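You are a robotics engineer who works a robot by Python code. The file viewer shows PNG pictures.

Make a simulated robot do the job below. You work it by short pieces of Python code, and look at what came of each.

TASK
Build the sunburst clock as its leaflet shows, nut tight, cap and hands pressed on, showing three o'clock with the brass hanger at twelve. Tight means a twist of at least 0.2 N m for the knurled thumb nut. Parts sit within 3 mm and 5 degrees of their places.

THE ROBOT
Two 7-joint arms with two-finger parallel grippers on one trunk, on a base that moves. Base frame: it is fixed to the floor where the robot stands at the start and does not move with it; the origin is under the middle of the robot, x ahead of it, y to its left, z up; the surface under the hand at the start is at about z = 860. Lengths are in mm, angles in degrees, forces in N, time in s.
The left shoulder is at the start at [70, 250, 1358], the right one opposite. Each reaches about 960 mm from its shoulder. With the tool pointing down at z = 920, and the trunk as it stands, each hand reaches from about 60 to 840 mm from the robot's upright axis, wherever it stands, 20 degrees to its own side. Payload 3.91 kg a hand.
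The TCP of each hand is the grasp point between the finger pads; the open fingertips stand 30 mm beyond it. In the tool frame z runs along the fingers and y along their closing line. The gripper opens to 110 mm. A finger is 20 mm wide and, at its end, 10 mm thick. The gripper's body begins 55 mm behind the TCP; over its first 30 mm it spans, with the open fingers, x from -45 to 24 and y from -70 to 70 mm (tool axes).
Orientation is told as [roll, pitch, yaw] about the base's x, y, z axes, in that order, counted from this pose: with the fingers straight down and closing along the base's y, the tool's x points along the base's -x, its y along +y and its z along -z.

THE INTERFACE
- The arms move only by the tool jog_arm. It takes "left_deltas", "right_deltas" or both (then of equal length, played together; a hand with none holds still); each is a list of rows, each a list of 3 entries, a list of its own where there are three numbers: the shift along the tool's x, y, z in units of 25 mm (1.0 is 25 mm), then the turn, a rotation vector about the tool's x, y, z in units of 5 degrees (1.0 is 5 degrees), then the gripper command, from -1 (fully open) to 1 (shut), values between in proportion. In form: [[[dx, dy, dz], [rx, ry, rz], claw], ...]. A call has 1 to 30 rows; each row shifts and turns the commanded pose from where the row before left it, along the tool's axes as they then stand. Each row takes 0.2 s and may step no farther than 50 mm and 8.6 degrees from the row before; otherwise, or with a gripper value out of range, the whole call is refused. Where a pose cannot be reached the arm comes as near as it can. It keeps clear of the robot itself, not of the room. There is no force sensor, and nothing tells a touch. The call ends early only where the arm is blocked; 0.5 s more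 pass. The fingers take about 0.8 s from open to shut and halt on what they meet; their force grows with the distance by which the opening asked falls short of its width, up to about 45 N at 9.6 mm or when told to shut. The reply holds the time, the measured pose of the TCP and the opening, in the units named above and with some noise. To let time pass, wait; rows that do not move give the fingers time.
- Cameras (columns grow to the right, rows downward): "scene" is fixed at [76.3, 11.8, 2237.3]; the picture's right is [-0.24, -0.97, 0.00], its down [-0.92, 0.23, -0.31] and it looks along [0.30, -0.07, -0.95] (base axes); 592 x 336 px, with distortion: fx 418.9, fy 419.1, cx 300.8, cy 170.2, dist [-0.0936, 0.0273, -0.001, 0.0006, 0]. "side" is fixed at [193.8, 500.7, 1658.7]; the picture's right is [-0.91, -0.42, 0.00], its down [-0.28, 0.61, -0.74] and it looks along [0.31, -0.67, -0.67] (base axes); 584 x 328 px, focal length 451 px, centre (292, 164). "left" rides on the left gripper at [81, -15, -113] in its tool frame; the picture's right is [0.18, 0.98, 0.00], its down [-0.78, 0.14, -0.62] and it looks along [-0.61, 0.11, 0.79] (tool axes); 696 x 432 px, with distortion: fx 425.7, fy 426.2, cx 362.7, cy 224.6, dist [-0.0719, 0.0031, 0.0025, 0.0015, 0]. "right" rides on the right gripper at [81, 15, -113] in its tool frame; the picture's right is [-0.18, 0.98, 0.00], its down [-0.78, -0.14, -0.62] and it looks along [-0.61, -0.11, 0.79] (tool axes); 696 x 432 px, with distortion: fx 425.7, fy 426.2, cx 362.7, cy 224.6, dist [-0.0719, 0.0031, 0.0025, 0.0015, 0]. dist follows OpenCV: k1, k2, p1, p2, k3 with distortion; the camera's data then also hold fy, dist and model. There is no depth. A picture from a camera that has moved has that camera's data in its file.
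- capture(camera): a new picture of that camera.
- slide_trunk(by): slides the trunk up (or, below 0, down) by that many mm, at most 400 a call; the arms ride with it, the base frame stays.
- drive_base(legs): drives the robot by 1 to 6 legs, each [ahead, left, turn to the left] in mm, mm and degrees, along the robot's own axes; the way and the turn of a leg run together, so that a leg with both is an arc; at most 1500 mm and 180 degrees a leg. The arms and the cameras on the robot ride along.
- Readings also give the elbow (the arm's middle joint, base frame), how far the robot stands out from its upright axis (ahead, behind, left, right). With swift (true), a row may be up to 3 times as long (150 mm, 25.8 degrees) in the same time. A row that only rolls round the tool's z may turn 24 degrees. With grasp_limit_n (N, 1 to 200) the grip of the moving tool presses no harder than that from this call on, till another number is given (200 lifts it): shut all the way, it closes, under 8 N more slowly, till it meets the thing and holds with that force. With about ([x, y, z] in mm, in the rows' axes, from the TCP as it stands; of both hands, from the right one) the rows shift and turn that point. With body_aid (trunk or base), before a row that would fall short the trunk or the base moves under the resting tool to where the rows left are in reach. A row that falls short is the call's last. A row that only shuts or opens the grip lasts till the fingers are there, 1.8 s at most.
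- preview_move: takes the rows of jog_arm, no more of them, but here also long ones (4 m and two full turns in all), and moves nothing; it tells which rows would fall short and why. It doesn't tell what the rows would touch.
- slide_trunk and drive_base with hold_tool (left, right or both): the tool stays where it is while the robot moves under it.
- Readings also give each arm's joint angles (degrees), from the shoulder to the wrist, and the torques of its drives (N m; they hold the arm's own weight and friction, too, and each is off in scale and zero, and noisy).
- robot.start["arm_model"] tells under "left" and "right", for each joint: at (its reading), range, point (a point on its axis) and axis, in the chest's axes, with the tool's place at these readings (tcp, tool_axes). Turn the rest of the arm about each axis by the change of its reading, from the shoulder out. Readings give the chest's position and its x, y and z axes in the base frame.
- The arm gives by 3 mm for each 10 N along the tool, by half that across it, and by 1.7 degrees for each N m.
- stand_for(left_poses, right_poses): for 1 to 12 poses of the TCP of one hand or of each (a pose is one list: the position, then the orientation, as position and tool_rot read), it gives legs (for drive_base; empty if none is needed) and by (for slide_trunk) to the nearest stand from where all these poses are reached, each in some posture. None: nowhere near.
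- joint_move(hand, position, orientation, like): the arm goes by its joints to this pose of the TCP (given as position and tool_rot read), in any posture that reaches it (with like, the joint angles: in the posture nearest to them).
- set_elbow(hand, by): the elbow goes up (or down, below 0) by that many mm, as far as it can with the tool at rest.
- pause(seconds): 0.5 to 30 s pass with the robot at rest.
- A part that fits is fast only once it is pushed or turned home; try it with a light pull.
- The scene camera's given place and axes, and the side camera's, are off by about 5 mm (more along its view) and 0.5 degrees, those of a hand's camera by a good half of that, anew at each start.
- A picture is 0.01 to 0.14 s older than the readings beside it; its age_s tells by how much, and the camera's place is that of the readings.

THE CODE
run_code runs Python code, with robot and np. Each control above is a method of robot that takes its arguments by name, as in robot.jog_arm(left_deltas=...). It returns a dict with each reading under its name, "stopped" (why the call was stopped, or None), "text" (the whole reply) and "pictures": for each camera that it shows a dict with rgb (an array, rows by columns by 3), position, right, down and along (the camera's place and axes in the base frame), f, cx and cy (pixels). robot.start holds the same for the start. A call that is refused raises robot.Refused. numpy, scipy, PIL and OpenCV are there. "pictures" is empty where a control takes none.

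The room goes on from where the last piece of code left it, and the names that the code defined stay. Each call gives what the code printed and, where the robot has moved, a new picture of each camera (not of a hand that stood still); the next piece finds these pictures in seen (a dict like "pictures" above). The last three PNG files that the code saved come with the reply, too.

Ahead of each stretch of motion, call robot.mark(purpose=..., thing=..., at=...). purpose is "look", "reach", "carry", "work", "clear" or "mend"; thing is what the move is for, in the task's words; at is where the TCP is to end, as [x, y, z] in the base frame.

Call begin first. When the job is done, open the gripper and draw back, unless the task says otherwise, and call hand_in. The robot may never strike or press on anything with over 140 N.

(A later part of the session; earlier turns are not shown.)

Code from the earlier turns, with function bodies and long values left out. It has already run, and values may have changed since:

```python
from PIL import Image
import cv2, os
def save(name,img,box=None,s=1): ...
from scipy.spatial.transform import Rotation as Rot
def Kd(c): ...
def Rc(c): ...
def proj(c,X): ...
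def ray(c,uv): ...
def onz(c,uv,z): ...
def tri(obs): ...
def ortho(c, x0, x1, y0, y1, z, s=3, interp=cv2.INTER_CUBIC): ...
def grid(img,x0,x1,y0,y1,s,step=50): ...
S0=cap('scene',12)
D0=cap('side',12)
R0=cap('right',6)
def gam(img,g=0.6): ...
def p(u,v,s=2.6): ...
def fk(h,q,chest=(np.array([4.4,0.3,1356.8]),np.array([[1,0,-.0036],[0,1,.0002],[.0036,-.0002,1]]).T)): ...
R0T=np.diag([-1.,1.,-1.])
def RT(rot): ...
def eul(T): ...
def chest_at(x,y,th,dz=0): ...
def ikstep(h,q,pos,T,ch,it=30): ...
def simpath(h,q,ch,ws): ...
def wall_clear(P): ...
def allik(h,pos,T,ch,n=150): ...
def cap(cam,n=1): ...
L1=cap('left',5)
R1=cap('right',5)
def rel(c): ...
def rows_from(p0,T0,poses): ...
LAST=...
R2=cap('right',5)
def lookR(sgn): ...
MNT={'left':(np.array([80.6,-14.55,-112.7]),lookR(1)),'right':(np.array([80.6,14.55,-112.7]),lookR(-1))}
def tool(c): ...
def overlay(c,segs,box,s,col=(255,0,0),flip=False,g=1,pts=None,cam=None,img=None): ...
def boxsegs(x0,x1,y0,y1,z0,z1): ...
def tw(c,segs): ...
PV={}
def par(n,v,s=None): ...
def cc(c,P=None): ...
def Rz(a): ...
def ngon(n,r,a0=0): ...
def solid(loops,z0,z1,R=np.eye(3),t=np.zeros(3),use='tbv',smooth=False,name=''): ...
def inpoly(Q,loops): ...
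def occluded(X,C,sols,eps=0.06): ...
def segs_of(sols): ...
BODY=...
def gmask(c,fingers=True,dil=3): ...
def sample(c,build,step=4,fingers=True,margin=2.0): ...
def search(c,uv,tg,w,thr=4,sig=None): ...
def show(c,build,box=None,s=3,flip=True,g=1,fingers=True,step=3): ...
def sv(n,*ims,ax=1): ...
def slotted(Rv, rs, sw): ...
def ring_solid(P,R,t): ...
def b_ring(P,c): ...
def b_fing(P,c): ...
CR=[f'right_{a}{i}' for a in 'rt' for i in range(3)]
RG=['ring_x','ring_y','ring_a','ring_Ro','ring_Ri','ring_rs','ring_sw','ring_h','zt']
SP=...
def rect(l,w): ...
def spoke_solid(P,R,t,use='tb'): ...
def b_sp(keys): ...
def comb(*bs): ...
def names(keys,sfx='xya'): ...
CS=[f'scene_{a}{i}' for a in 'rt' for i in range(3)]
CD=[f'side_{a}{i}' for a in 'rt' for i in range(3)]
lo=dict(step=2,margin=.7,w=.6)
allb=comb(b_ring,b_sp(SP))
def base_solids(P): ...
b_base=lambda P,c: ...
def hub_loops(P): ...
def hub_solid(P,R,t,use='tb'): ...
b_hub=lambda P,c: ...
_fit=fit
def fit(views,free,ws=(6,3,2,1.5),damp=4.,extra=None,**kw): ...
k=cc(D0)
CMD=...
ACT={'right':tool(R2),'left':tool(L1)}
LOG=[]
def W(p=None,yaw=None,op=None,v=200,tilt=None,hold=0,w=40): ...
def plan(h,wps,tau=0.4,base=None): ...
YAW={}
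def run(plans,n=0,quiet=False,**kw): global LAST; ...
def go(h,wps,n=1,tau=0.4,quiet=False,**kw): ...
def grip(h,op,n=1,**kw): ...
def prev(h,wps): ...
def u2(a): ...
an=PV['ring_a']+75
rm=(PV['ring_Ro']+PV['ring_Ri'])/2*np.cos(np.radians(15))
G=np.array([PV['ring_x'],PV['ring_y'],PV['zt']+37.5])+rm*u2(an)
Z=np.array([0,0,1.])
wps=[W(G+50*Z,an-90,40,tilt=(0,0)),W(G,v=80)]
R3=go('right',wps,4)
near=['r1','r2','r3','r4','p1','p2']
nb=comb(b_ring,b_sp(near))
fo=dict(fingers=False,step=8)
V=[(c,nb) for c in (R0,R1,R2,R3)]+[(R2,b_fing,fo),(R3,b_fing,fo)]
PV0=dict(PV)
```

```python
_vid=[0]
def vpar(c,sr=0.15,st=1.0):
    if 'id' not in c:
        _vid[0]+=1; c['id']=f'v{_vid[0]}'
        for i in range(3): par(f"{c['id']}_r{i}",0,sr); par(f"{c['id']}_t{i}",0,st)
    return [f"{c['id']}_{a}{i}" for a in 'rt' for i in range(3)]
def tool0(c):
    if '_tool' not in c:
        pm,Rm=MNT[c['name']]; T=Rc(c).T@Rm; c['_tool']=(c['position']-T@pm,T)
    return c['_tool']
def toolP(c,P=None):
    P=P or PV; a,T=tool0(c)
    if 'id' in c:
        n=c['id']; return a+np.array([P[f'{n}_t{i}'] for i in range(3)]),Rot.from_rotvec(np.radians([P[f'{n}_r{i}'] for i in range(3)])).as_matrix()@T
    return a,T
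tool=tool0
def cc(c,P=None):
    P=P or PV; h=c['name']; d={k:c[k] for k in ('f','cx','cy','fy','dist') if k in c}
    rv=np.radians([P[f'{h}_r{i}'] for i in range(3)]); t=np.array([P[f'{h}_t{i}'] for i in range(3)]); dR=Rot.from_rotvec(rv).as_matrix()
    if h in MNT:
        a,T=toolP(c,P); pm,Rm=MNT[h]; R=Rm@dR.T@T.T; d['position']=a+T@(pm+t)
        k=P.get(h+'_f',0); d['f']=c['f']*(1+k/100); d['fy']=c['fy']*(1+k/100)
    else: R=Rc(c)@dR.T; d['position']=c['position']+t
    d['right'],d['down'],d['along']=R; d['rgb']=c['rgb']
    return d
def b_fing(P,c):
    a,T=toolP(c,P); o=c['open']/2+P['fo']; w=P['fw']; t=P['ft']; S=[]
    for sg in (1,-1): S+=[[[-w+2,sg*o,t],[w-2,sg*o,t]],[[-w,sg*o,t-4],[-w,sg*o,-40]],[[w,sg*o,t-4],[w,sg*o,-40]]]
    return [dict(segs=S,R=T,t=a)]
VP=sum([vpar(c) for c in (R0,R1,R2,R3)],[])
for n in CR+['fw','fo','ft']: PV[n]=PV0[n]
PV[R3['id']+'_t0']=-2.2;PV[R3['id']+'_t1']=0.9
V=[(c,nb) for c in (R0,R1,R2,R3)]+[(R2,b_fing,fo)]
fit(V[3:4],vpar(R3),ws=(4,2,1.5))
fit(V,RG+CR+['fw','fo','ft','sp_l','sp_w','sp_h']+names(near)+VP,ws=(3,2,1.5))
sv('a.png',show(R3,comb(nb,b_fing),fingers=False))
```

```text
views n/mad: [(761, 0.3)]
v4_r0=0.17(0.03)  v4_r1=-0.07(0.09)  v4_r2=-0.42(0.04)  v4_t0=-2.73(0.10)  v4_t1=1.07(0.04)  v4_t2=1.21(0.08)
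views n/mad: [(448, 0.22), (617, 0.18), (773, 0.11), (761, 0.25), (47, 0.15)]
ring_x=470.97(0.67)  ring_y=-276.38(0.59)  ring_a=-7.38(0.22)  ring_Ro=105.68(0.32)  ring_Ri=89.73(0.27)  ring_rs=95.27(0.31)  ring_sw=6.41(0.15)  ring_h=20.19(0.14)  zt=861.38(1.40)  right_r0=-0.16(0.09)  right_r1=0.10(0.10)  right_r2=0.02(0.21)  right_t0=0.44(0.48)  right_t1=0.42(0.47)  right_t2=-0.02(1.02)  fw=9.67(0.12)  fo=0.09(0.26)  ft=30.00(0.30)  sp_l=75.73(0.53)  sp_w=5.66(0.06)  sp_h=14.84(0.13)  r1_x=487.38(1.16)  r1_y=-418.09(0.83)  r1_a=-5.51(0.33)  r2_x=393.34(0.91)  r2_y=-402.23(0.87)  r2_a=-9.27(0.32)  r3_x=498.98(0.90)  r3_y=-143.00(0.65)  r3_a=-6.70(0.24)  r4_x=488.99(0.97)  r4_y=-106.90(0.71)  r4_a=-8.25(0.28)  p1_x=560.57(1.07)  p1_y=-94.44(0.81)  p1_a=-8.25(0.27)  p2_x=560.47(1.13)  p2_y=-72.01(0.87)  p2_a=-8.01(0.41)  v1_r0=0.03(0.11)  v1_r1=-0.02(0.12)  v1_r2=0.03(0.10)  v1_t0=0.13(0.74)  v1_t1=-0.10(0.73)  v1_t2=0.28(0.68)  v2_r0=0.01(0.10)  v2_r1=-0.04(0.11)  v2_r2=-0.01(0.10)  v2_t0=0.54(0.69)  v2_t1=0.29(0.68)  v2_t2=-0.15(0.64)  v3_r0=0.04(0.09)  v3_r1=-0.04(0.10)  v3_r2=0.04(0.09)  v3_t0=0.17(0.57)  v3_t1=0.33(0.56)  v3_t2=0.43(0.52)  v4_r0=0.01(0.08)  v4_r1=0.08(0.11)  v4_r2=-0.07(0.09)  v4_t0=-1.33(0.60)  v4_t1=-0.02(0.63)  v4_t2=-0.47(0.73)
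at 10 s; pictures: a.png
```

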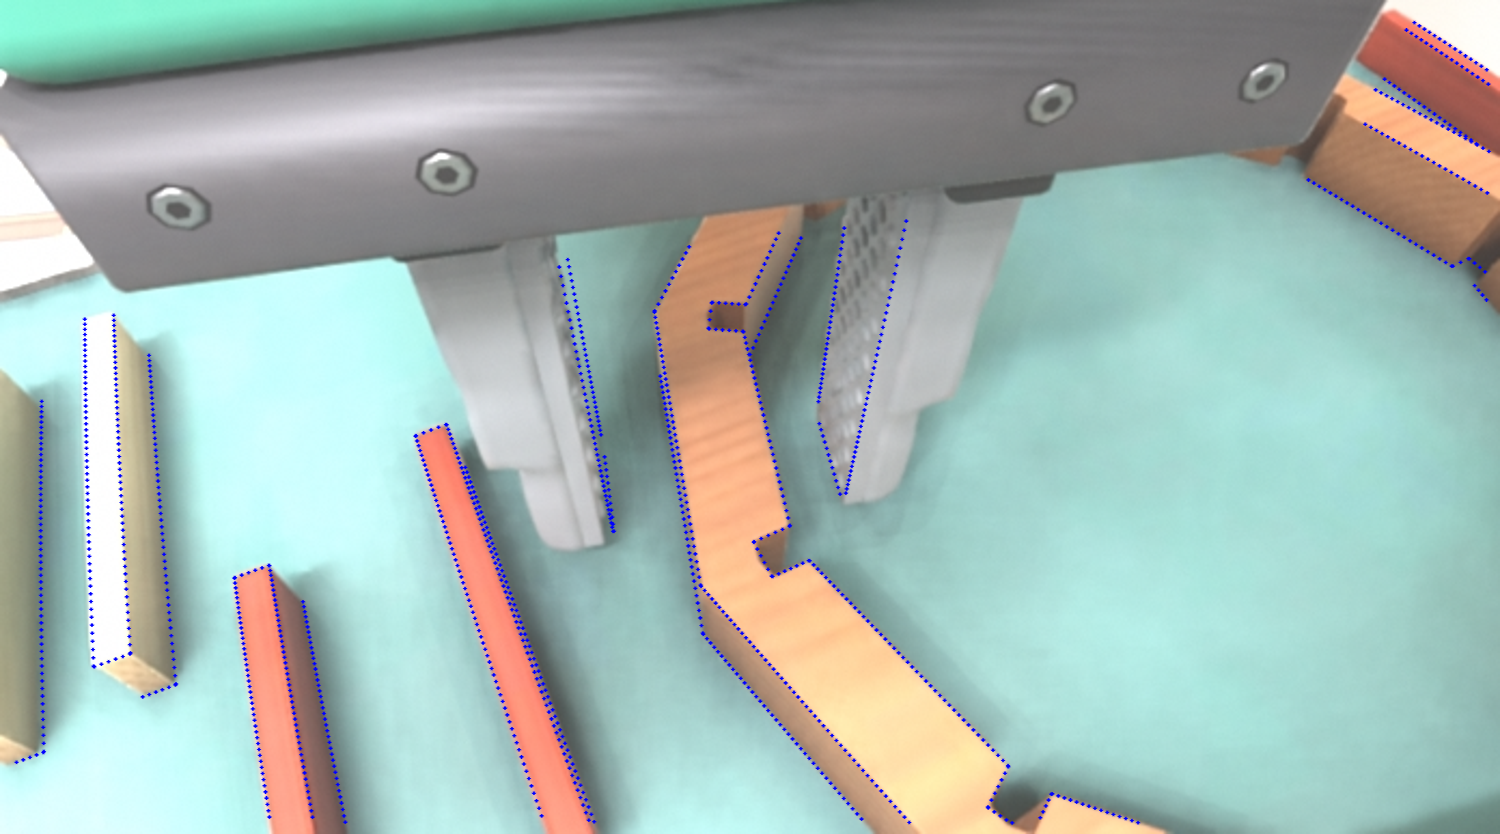

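```python
def showres(m,e,s=2.2,k=15):
    c,build,I,Tt,q,nr,wt=m; im=np.array(Image.fromarray(c['rgb']).resize((int(696*s),int(432*s)),Image.BICUBIC))
    for a,n,r_ in zip(q,nr,e):
        a=(a+.5)*s-.5; b=a+n*r_*k; cv2.line(im,tuple(np.round(a*16).astype(int)),tuple(np.round(b*16).astype(int)),(0,0,255),1,cv2.LINE_AA,4)
    return im
M,es=fit(V,RG+CR+['fw','fo','ft','sp_l','sp_w','sp_h']+names(near)+VP,ws=(2,),verbose=False)
sv('a.png',showres(M[3],es[3])[:750]); sv('b.png',showres(M[1],es[1])[:500],showres(M[0],es[0])[:300],ax=0)
_cc=cc
def cc(c,P=None):
    P=P or PV; d=_cc(c,P); h=c['name']
    if h in MNT:
        d['cx']=c['cx']+P.get(h+'_cx',0); d['cy']=c['cy']+P.get(h+'_cy',0); d['fy']=d['fy']*(1+P.get(h+'_fy',0)/100)
        d['dist']=c['dist']+np.array([P.get(h+'_k1',0),P.get(h+'_k2',0),P.get(h+'_p1',0),P.get(h+'_p2',0),0])/100
    return d
IR=['right_'+n for n in ('f','fy','cx','cy','k1','k2','p1','p2')]
for n,s_ in zip(IR,(1,.5,4,4,2,1,.3,.3)): par(n,0,s_)
PV1=dict(PV)
M,es=fit(V,RG+CR+IR+['fw','fo','ft','sp_l','sp_w','sp_h']+names(near)+VP,ws=(2,1.5))
```

```text
views n/mad: [(458, 0.24), (628, 0.19), (773, 0.1), (760, 0.24), (46, 0.13)]
ring_x=471.20(0.74)  ring_y=-276.60(0.62)  ring_a=-7.42(0.24)  ring_Ro=105.80(0.44)  ring_Ri=89.83(0.38)  ring_rs=95.36(0.41)  ring_sw=6.46(0.14)  ring_h=20.16(0.15)  zt=861.03(1.39)  right_r0=-0.05(0.19)  right_r1=0.11(0.20)  right_r2=0.11(0.23)  right_t0=0.22(0.57)  right_t1=0.34(0.52)  right_t2=0.60(1.10)  right_f=-0.16(0.40)  right_fy=-0.01(0.23)  right_cx=-0.90(1.69)  right_cy=-0.21(1.82)  right_k1=0.04(0.49)  right_k2=0.05(0.46)  right_p1=0.04(0.12)  right_p2=-0.04(0.09)  fw=9.65(0.13)  fo=0.07(0.27)  ft=29.99(0.30)  sp_l=75.63(0.61)  sp_w=5.67(0.06)  sp_h=14.79(0.14)  r1_x=488.64(1.13)  r1_y=-418.60(1.00)  r1_a=-5.55(0.36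)  r2_x=393.44(1.04)  r2_y=-402.53(1.00)  r2_a=-9.34(0.35)  r3_x=499.30(0.94)  r3_y=-143.13(0.72)  r3_a=-6.72(0.26)  r4_x=489.32(1.01)  r4_y=-107.04(0.82)  r4_a=-8.29(0.30)  p1_x=560.76(1.15)  p1_y=-94.65(0.93)  p1_a=-8.28(0.29)  p2_x=560.79(1.22)  p2_y=-71.80(1.02)  p2_a=-8.26(0.43)  v1_r0=0.02(0.11)  v1_r1=-0.04(0.12)  v1_r2=0.05(0.10)  v1_t0=0.18(0.76)  v1_t1=-0.29(0.74)  v1_t2=0.35(0.69)  v2_r0=0.02(0.11)  v2_r1=-0.05(0.11)  v2_r2=-0.01(0.10)  v2_t0=0.62(0.71)  v2_t1=0.16(0.70)  v2_t2=-0.28(0.68)  v3_r0=0.05(0.10)  v3_r1=-0.04(0.11)  v3_r2=0.03(0.09)  v3_t0=0.25(0.59)  v3_t1=0.26(0.57)  v3_t2=0.41(0.53)  v4_r0=-0.03(0.11)  v4_r1=0.13(0.12)  v4_r2=-0.09(0.09)  v4_t0=-1.10(0.64)  v4_t1=0.00(0.67)  v4_t2=-0.49(0.78)
at 10 s; pictures: a.png, b.png
```

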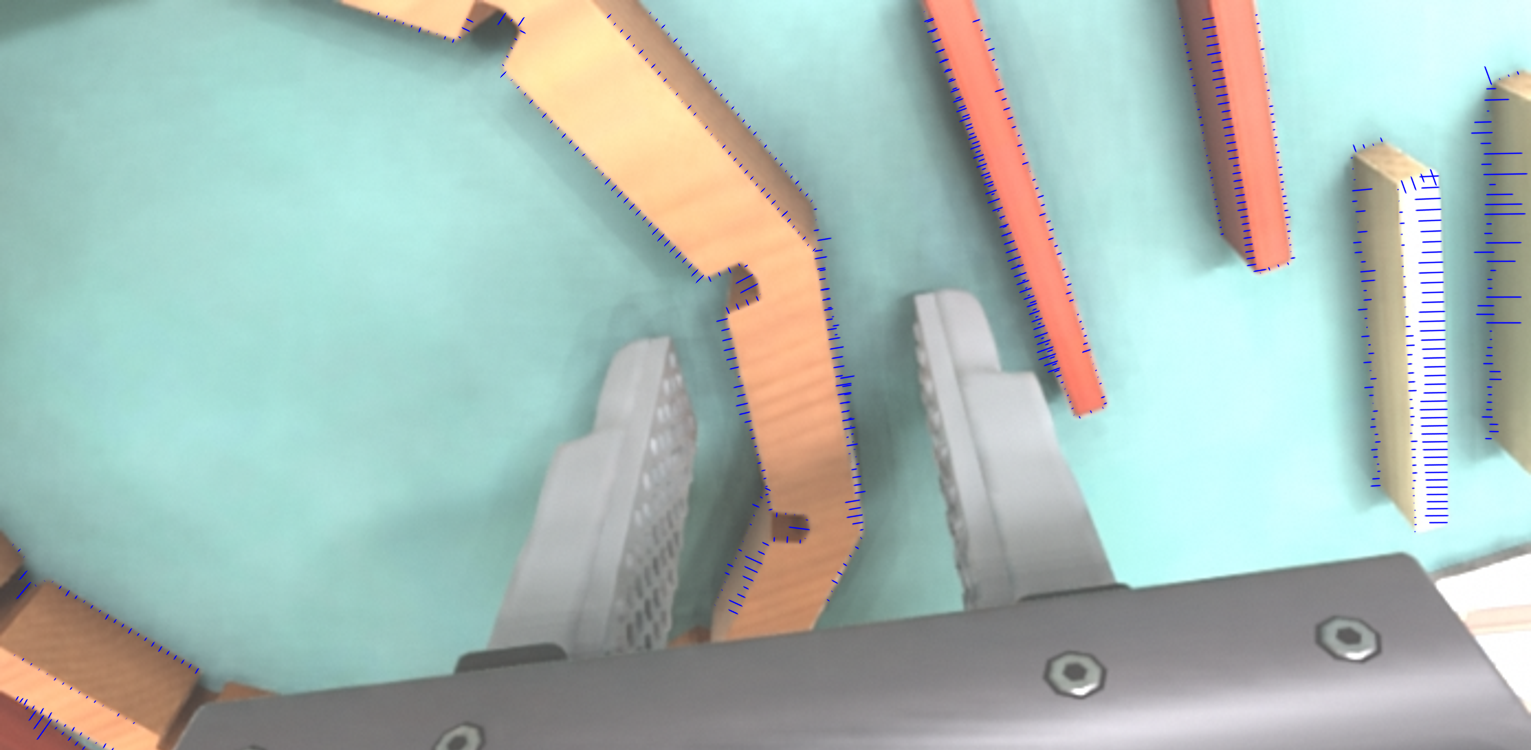

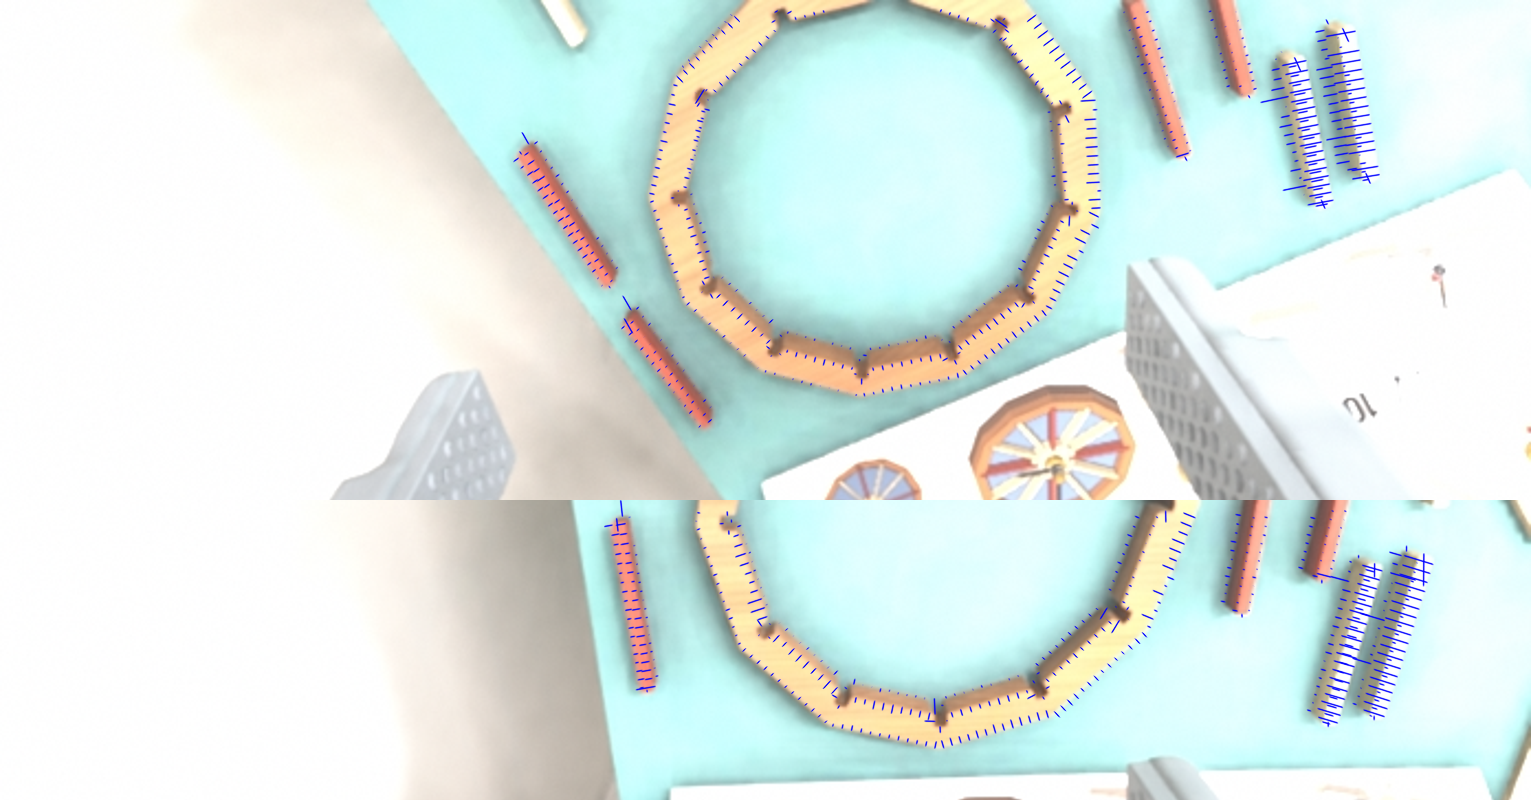

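```python
PV.update(PV1)
for n in IR: PV[n]=0
L1b=cap('left',2); print(tool0(L1)[0],eul(tool0(L1)[1]),tool0(L1b)[0],eul(tool0(L1b)[1]),L1b['tcp'],L1b['rot'])
def shift(a,b,box):
    A=cv2.cvtColor(a['rgbf'],cv2.COLOR_RGB2GRAY)[box[1]:box[3],box[0]:box[2]];Bq=cv2.cvtColor(b['rgbf'],cv2.COLOR_RGB2GRAY)[box[1]:box[3],box[0]:box[2]]
    return cv2.findTransformECC(A,Bq,np.eye(2,3,dtype=np.float32),cv2.MOTION_TRANSLATION,(3,100,1e-6),None,1)[1][:,2]
print('image shift',shift(L1,L1b,(225,10,380,220)), 'predicted',proj(L1b,[780,80,865])-proj(L1,[780,80,865]))
R4=grip('right',0,3)
L1c=cap('left',2); print(tool0(L1c)[0],eul(tool0(L1c)[1]),L1c['tcp'],L1c['rot'])
print('image shift',shift(L1,L1c,(225,10,380,220)), 'predicted',proj(L1c,[780,80,865])-proj(L1,[780,80,865]))
print('R image shift',shift(R3,R4,(530,10,690,230)), 'predicted',proj(R4,[550,-95,870])-proj(R3,[550,-95,870]))
```

```text
[ 697.56  160.74 1141.52] [  0.04   0.14 -25.35] [ 697.59  161.53 1140.06] [  0.06   0.04 -25.25] [ 698.1  161.9 1141.4] [  0.    0.1 -25.3]
image shift [0.09 0.03] predicted [[-1.15  0.17]]
right t=10.5 rows=1 at [ 506.44 -188.37  899.7 ] [  0.12   0.12 -21.74] err [-0.04 -0.23  0.02] [-0.03  0.06 -0.01] open 14.2 
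   act-cmd [0.78 0.02 0.57] q [30.9, 34.1, -47.3, 97.2, 44.9, -94.7, 39.1] elb [142.8, -282.7, 1075.9] tq [16.54, 2.95, 6.14, 7.4, 0.07, -0.22, 0.1]
[ 697.68  161.53 1140.05] [  0.06   0.05 -25.25] [ 698.2  161.8 1141.4] [  0.    0.1 -25.3]
image shift [ 0.12 -0.02] predicted [[-1.17  0.14]]
R image shift [ 0.8  -0.19] predicted [[ 0.71 -0.14]]
at 11 s; pictures: scene, right, side
```

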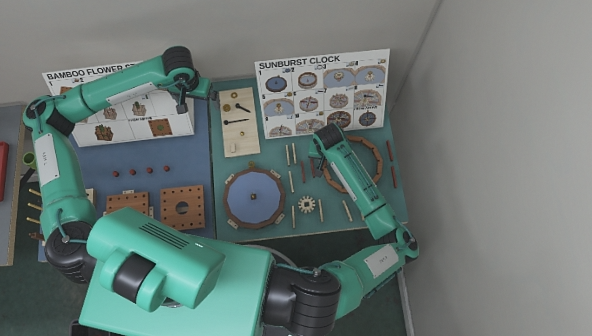

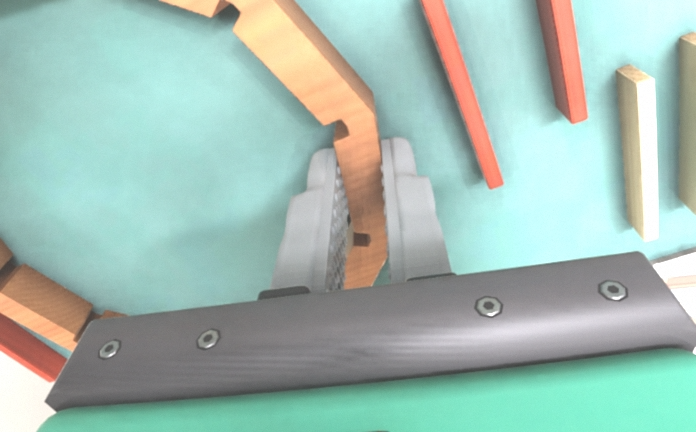

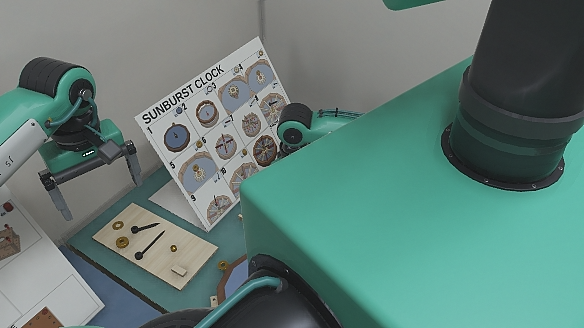

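```python
for l in LOG: print(l[0],'cmd',l[1],'cam',l[3]-l[1],'read',l[5]-l[1],l[4]-l[2],l[6]-l[2])
a=ACT['right'][0]
robot.mark(purpose='carry',thing='clock ring',at=[474,162,921])
R5=go('right',[W(a+35*Z,v=80),W([496,-60,1002],v=170),W([480,112,1002],v=170),W([474.3,162.3,962],-22.2,v=120),W([474.3,162.3,945],v=70)],4)
save('a.png',R5['rgb'][::-1,::-1],(0,80,696,432),2.2)
```

```text
right cmd [ 505.66 -188.38  899.13] cam [0.82 0.24 0.54] read [-0.36  0.38  1.37] [0.12 0.27 0.01] [ 0.07  0.31 -0.07]
right cmd [ 505.66 -188.38  899.13] cam [0.78 0.02 0.57] read [-0.46  0.08  1.37] [ 0.09  0.33 -0.01] [ 0.07  0.31 -0.07]
right t=15.2 rows=18 at [474.59 160.95 946.22] [  0.07   0.04 -22.34] err [ 0.29 -1.35  1.22] [-0.05 -0.08 -0.14] open 14.2 
   act-cmd [ 1.07 -1.33  1.79] q [49.9, 8.5, -87.3, 106.8, 50.6, -97.2, 91.7] elb [328.1, -180.5, 1100.9] tq [16.88, -4.49, 6.73, 6.75, 0.14, -0.3, 0.01]
at 15 s; pictures: scene, right, side, a.png
```

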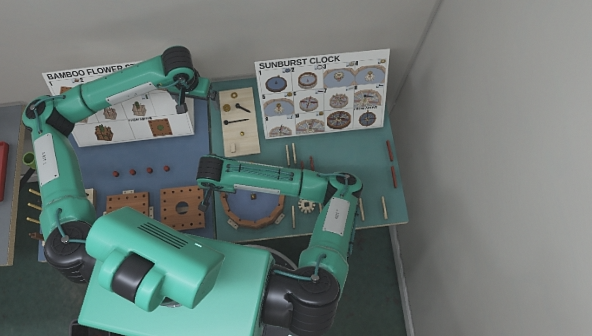

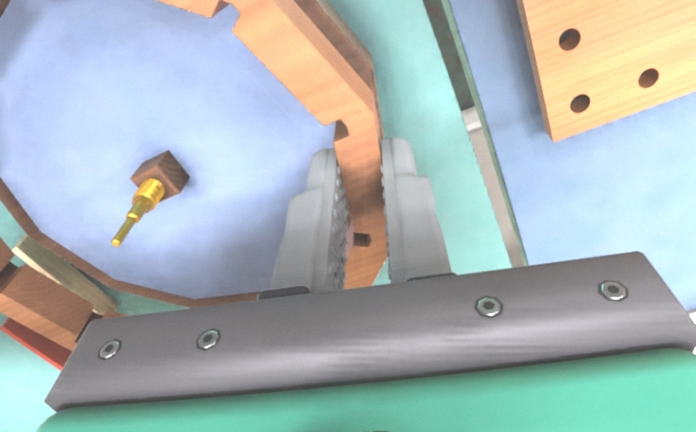

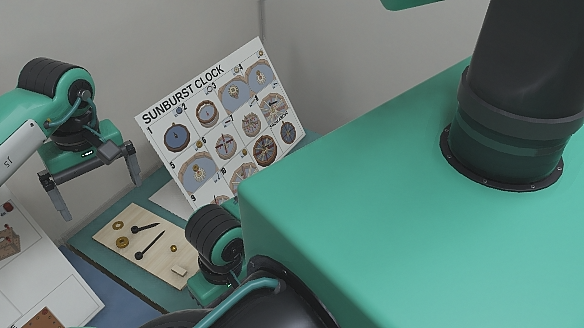

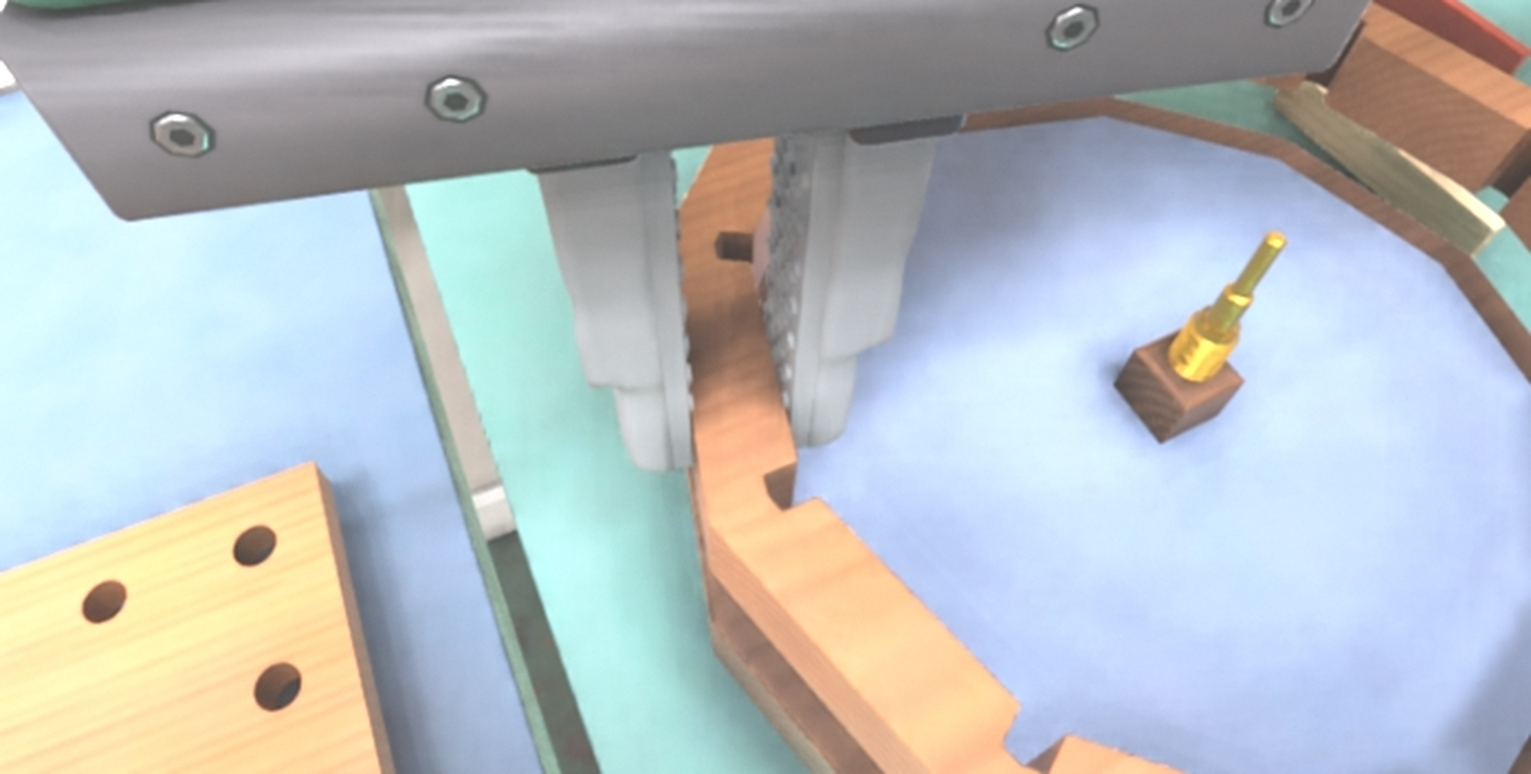

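```python
def cyl(P,c,r,z0,z1,R,t,use='tb',ri=None,n=32,sil=True):
    t=np.array(t,float); k=1/np.cos(np.pi/n)
    loops=[ngon(n,r*k)]+([ngon(n,ri*k)] if ri else [])
    out=[solid(loops,z0,z1,R,t,[use,'t'],smooth=True)]
    if sil:
        Cl=(c['position']-t)@R; a=np.arctan2(Cl[1],Cl[0]); b=np.arccos(min(1,r/np.hypot(*Cl[:2]))); S=[]
        for s_ in (1,-1):
            x,y=r*k*1.002*np.cos(a+s_*b),r*k*1.002*np.sin(a+s_*b); S.append([[x,y,z0],[x,y,z1]])
        out.append(dict(segs=S,R=R,t=t))
    return out
par('th_r',5);par('th_h',14);par('s1_r',3);par('s1_h',12);par('s2_r',2);par('s2_h',20)
def post(P,c,parts=(0,1,2)):
    t=np.array([P['bx'],P['by'],P['zt']+P['b_h']+P['d_h']+P['sq_h']]); I=np.eye(3); z1=P['th_h']; z2=z1+P['s1_h']; z3=z2+P['s2_h']
    L=[cyl(P,c,P['th_r'],0,z1,I,t,'b',n=16),cyl(P,c,P['s1_r'],z1,z2,I,t,'',n=12),cyl(P,c,P['s2_r'],z2,z3,I,t,'',n=8)]
    return sum([L[i] for i in parts],[])
def held(P,c,k):
    a,T=toolP(c,P); return T@R0T@Rot.from_euler('xyz',[P[k+'_rx'],P[k+'_ry'],P[k+'_rz']],degrees=True).as_matrix(), a+T@R0T@np.array([P[k+'_x'],P[k+'_y'],P[k+'_z']])
def set_held(c,k,R,t,sr=None):
    a,T=toolP(c); F=T@R0T; v=F.T@(np.array(t)-a); e=Rot.from_matrix(F.T@R).as_euler('xyz',degrees=True)
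    for n,x in zip(('x','y','z','rx','ry','rz'),np.r_[v,e]): par(f'{k}_{n}',x)
    return v,e
H6=lambda k:[f'{k}_{n}' for n in ('x','y','z','rx','ry','rz')]
vpar(R4); vpar(R5)
for a_,b_ in zip(vpar(R3),vpar(R4)): PV[b_]=PV[a_]
PV['ring_Ro']=105.8
print(set_held(R4,'hr',Rz(PV['ring_a']),[PV['ring_x'],PV['ring_y'],PV['zt']]))
b_hr=lambda P,c:[ring_solid(P,*held(P,c,'hr'))]
fit([(R4,b_hr)],['hr_x','hr_y','hr_rz'],ws=(4,2,1.5))
hr4={n:PV[n] for n in H6('hr')}
fit([(R5,b_hr)],H6('hr'),ws=(4,2,1.5))
b5=comb(b_hr,b_base,post)
sv('a.png',show(R5,b5))
```

```text
(array([  1.16, -94.45, -37.95]), array([-0.13, -0.19, 14.42]))
views n/mad: [(216, 0.27)]
hr_x=1.09(0.16)  hr_y=-93.68(0.09)  hr_rz=14.32(0.12)
views n/mad: [(225, 0.15)]
hr_x=1.67(0.19)  hr_y=-93.51(0.09)  hr_z=-38.10(0.18)  hr_rx=-0.02(0.07)  hr_ry=-0.32(0.22)  hr_rz=14.65(0.09)
at 15 s; pictures: a.png
```

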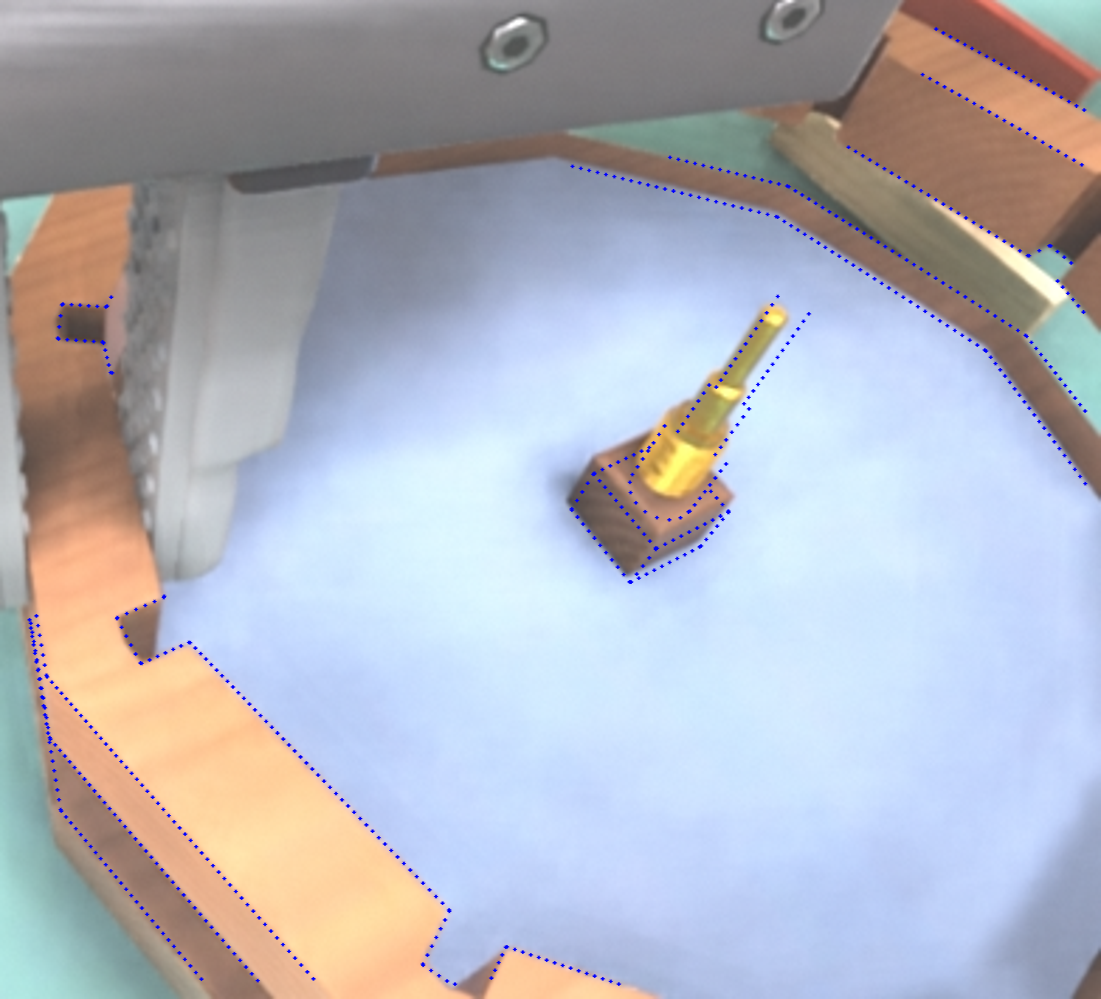

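```python
PV['b_R']=105.8; PV['d_R']=89.2; PV['b_h']=23.5; PV['sq_h']=12;PV['s2_r']=1.6
occ=lambda b:(lambda P,c:[dict(s,use='') for s in b(P,c) if 'loops' in s])
bb=comb(occ(b_hr),b_base,occ(post))
fit([(R5,bb)],['bx','by','ba','b_h'],ws=(7,4,2))
fit([(R5,bb)],['bx','by','ba','b_h','d_h','d_R','sq_w','sq_h'],ws=(3,2,1.5))
fit([(R5,comb(occ(b_base),post),dict(step=2,margin=1))],['th_r','s1_r','s2_r','sq_h'],ws=(3,2,1.5))
sv('a.png',show(R5,b5,(0,0,400,320),3.4)); sv('b.png',show(R5,b5,(95,140,205,255),9,step=4))
```

```text
views n/mad: [(178, 0.2)]
bx=439.54(0.12)  by=74.66(0.11)  ba=-8.01(0.31)  b_h=22.70(0.14)
views n/mad: [(189, 0.13)]
bx=439.77(0.10)  by=74.42(0.12)  ba=-8.19(0.29)  b_h=21.02(0.21)  d_h=5.58(0.31)  d_R=89.13(0.33)  sq_w=15.73(0.18)  sq_h=13.86(0.36)
views n/mad: [(71, 0.24)]
th_r=4.72(0.11)  s1_r=2.51(0.13)  s2_r=1.51(0.09)  sq_h=15.41(0.37)
at 15 s; pictures: a.png, b.png
```

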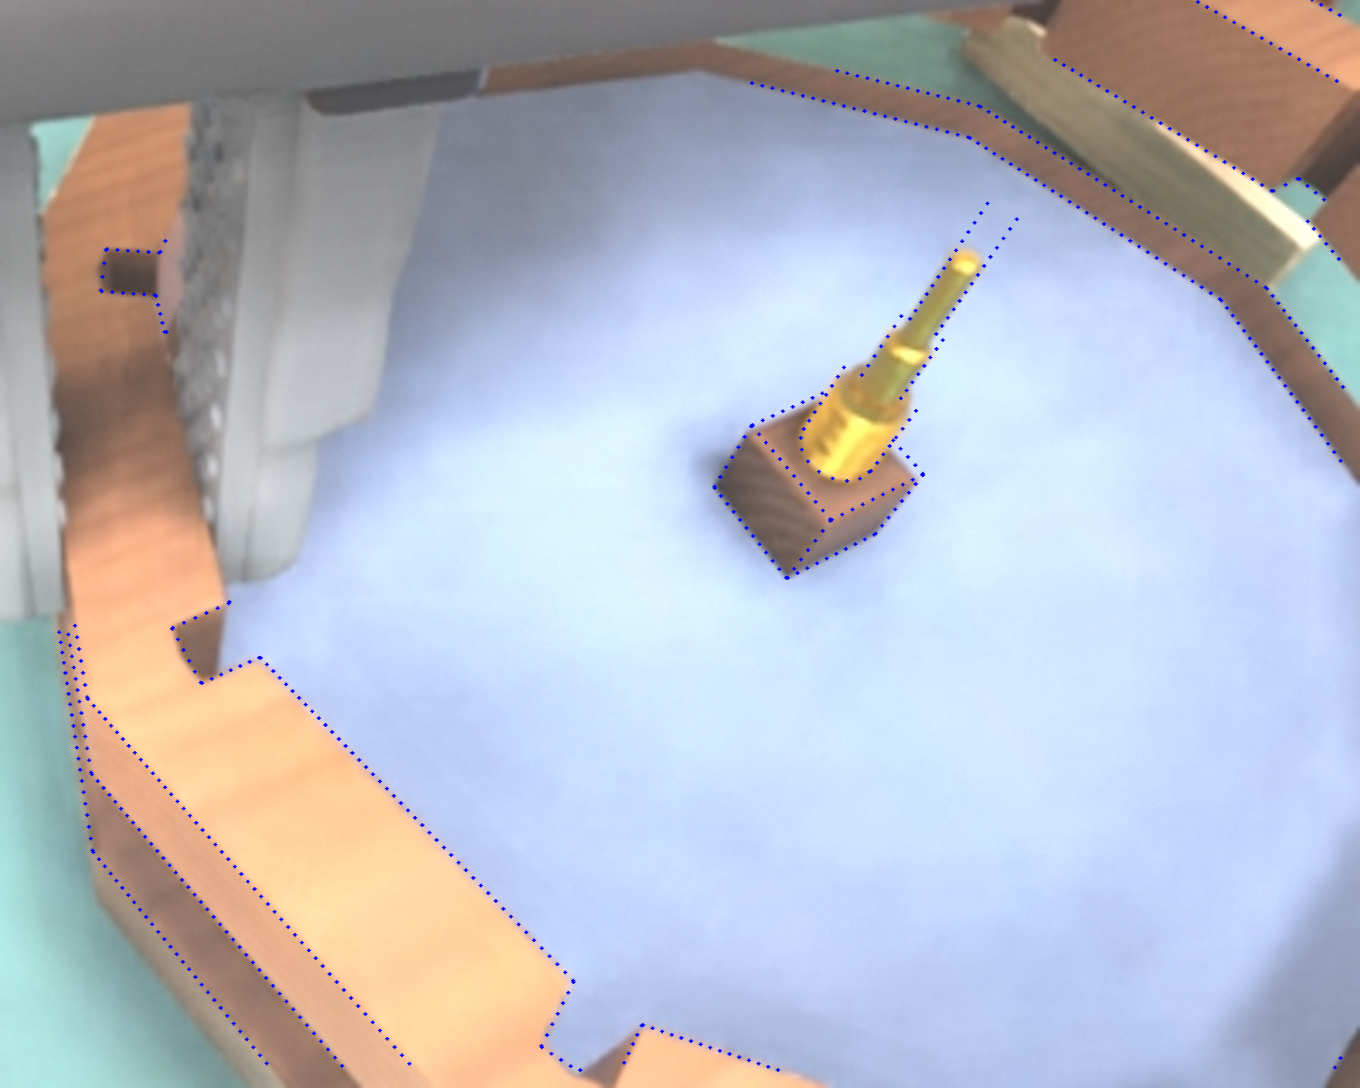

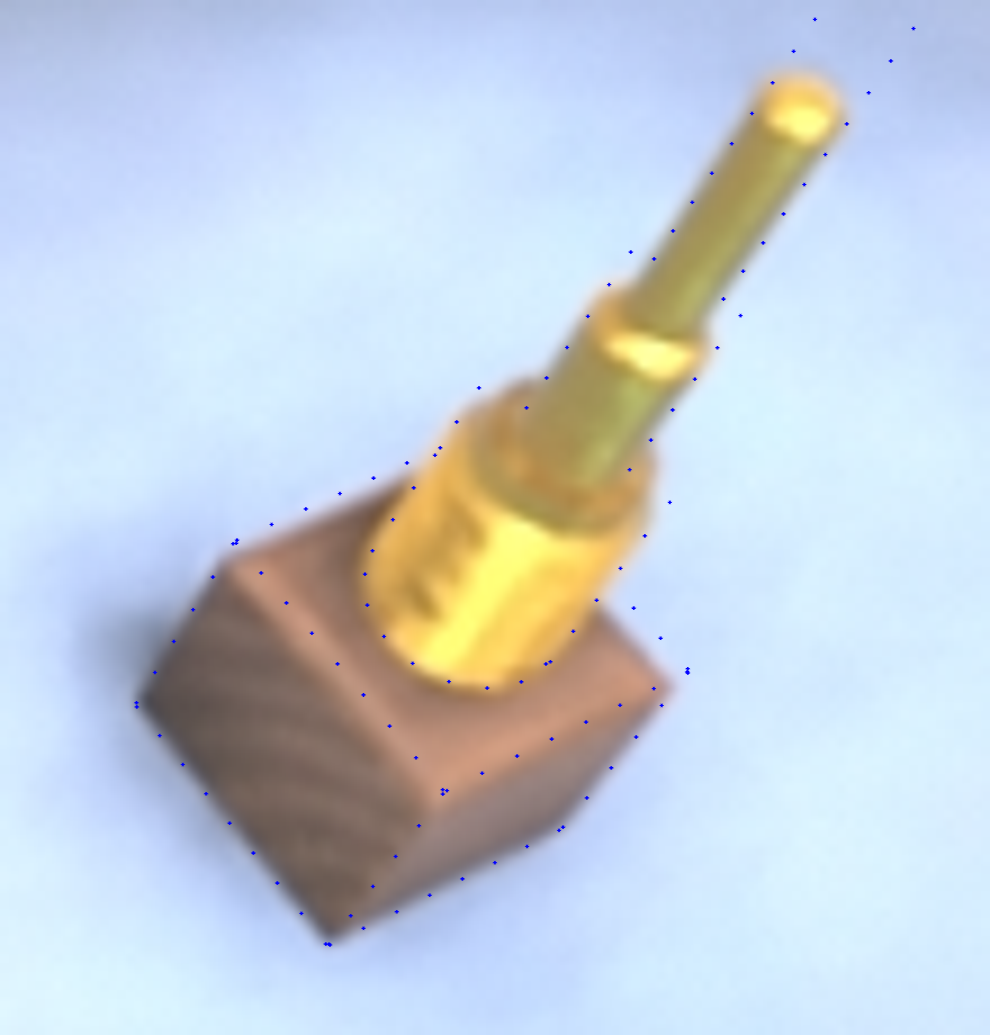

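```python
PV['d_h']=5;PV['sq_h']=14;PV['th_r']=4.9;PV['s1_r']=2.5;PV['s2_r']=1.5;PV['th_h']=13;PV['s1_h']=11;PV['s2_h']=17
BODY['right']=np.array([[0,432],[40,398],[44,382],[88,320],[205,304],[636,250],[646,252],[696,325],[696,432]])
b5o=comb(occ(b_hr),b_base,post)
fit([(R5,b5o),(S0,b_base,lo),(D0,b_base,lo),(S0,allb,lo),(D0,allb,lo)],['bx','by','ba','b_h','d_R','b_R','sq_w']+CS+CD,ws=(2,1.5,1))
fit([(R5,b_hr)],H6('hr'),ws=(2,1.5))
Rr,tr=held(PV,R5,'hr'); print('ring',tr,Rot.from_matrix(Rr).as_euler('xyz',degrees=True),'seat',PV['bx'],PV['by'],PV['zt']+PV['b_h'],PV['ba'])
k=cc(R5)
def zon(k,uv,xy):
    d=ray(k,np.array(uv))[0]; t=((np.array(xy)-k['position'][:2])@d[:2])/(d[:2]@d[:2]); return k['position']+t*d
for uv in ((800,110),(650,335),(562,450)): print(zon(k,(205-uv[0]/9-.5,255-uv[1]/9-.5),(PV['bx'],PV['by'])))
sv('a.png',show(R5,b5,(0,0,400,320),3.4))
```

```text
views n/mad: [(241, 0.18), (225, 0.16), (271, 0.11), (619, 0.2), (891, 0.14)]
bx=439.76(0.12)  by=74.64(0.36)  ba=-8.17(0.27)  b_h=21.69(0.46)  d_R=89.18(0.26)  b_R=105.60(0.29)  sq_w=15.69(0.17)  scene_r0=-0.06(0.13)  scene_r1=0.30(0.14)  scene_r2=-0.54(0.12)  scene_t0=-1.15(3.22)  scene_t1=-3.39(3.23)  scene_t2=-4.08(2.26)  side_r0=0.19(0.12)  side_r1=0.06(0.14)  side_r2=-0.06(0.08)  side_t0=-1.20(2.29)  side_t1=-1.95(1.32)  side_t2=2.52(2.44)
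views n/mad: [(235, 0.15)]
hr_x=1.65(0.17)  hr_y=-93.52(0.09)  hr_z=-38.10(0.17)  hr_rx=-0.03(0.07)  hr_ry=-0.29(0.20)  hr_rz=14.64(0.09)
ring [440.55  73.88 908.01] [ 0.05 -0.27 -7.71] seat 439.7636124143193 74.63813040132985 882.7603096174028 -8.165042535470239
[439.88  74.67 940.67]
[439.72  74.63 925.35]
[439.99  74.7  916.25]
at 15 s; pictures: a.png
```

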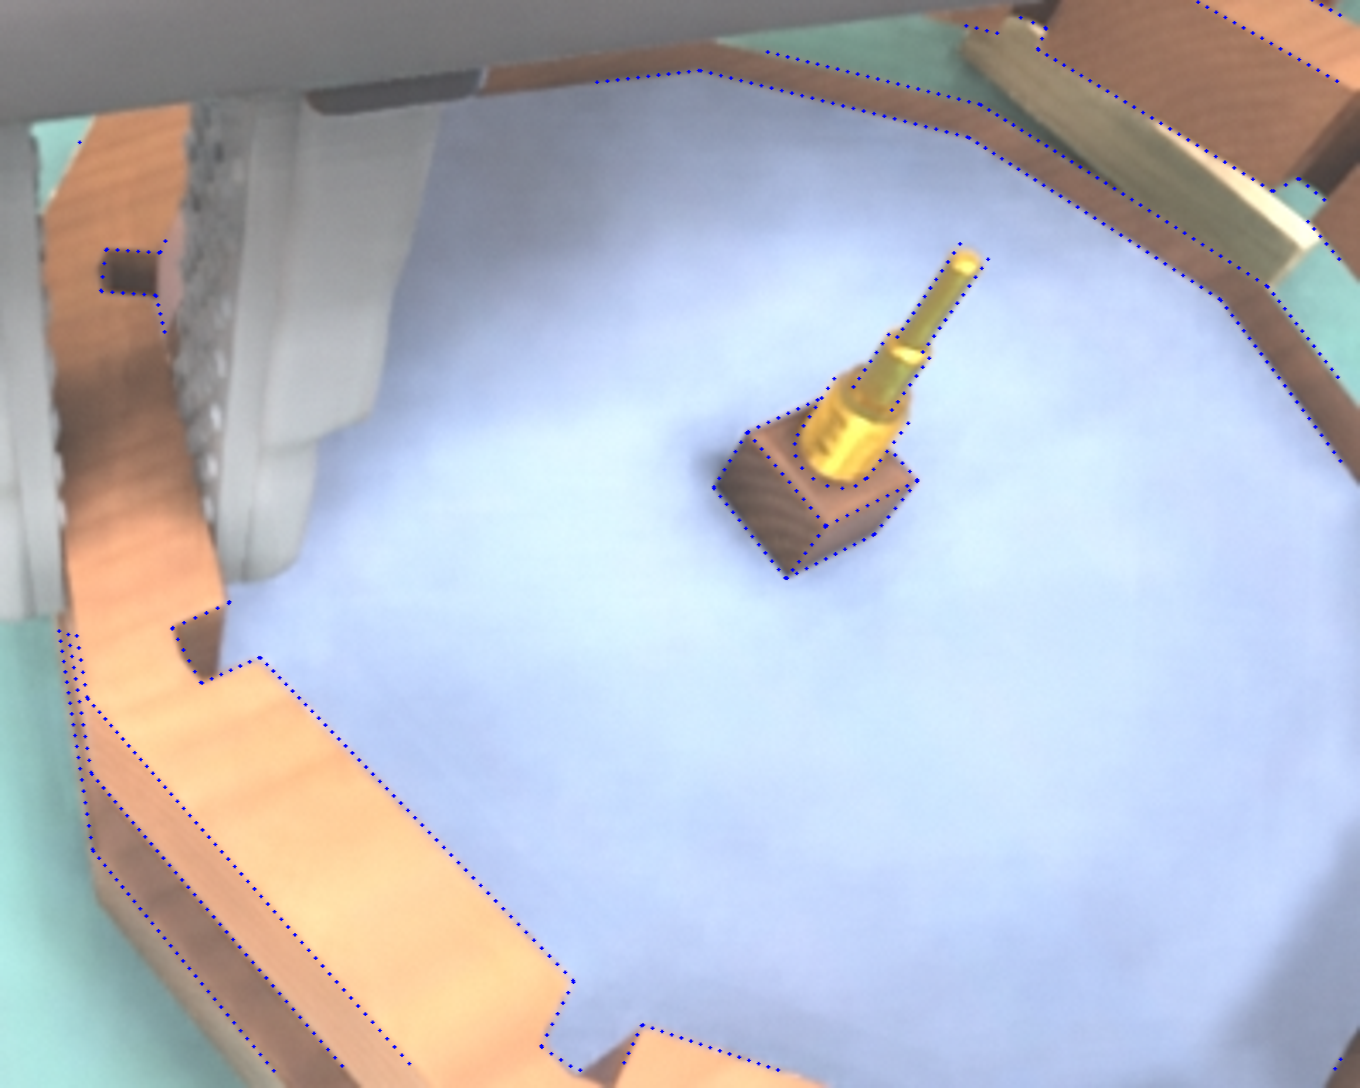

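```python
def tool_for(h,R,t,Rd,td,level=True):
    # tool pose that brings the held part from (R,t) to (Rd,td); poses in the frame of ACT[h]
    a,T=ACT[h]; D=Rd@R.T
    if not level: D=Rz(Rot.from_matrix(D).as_euler('xyz',degrees=True)[2])
    T2=D@T; a2=np.array(td)+D@(a-t); e=eul(T2); e[2]+=360*round((YAW[h]-e[2])/360)
    return a2,e
def Wp(ae,dz=0,**k): return W(ae[0]+dz*Z,ae[1][2],tilt=ae[1][:2],**k)
seat=np.array([PV['bx'],PV['by'],PV['zt']+PV['b_h']])
ae=tool_for('right',Rr,tr,Rz(PV['ba']),seat,level=False); print(ae)
R6=go('right',[Wp(ae,8,v=40)],4)
vp=vpar(R6)
fit([(R6,b_hr)],H6('hr'),ws=(2,1.5))
fit([(R6,b5o)],vp,ws=(4,2,1.5))
Rr,tr=held(PV,R6,'hr'); print('ring',tr,Rot.from_matrix(Rr).as_euler('xyz',degrees=True),'seat',seat,PV['ba']); print(R6['tcp'],R5['tcp'],toolP(R6)[0],toolP(R5)[0])
sv('a.png',show(R6,b5,(0,0,400,340),3.2))
```

```text
(array([474.5 , 161.44, 920.97]), array([  0.07,   0.04, -22.8 ]))
right t=16.4 rows=5 at [474.99 161.45 927.47] [  0.11   0.15 -22.4 ] err [ 0.5   0.01 -1.5 ] [0.05 0.1  0.4 ] open 14.2 
   act-cmd [ 1.56 -1.32  0.29] q [48.7, 8.6, -88.3, 105.1, 49.1, -95.4, 90.8] elb [320.5, -175.1, 1095.5] tq [15.72, -4.06, 6.58, 6.61, 0.01, -0.16, -0.02]
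views n/mad: [(236, 0.21)]
hr_x=1.74(0.20)  hr_y=-93.56(0.09)  hr_z=-38.27(0.18)  hr_rx=-0.03(0.08)  hr_ry=-0.36(0.21)  hr_rz=14.66(0.10)
views n/mad: [(185, 0.17)]
v7_r0=-0.09(0.09)  v7_r1=-0.09(0.10)  v7_r2=0.01(0.13)  v7_t0=-0.19(0.20)  v7_t1=-0.73(0.12)  v7_t2=0.43(0.28)
ring [440.76  73.61 889.52] [ 0.04 -0.35 -7.74] seat [439.76  74.64 882.76] -8.165042535470239
[475.9 162.3 927.8] [475.5 162.2 946.1] [474.8  160.72 927.9 ] [474.59 160.95 946.22]
at 16 s; pictures: scene, right, side, a.png
```

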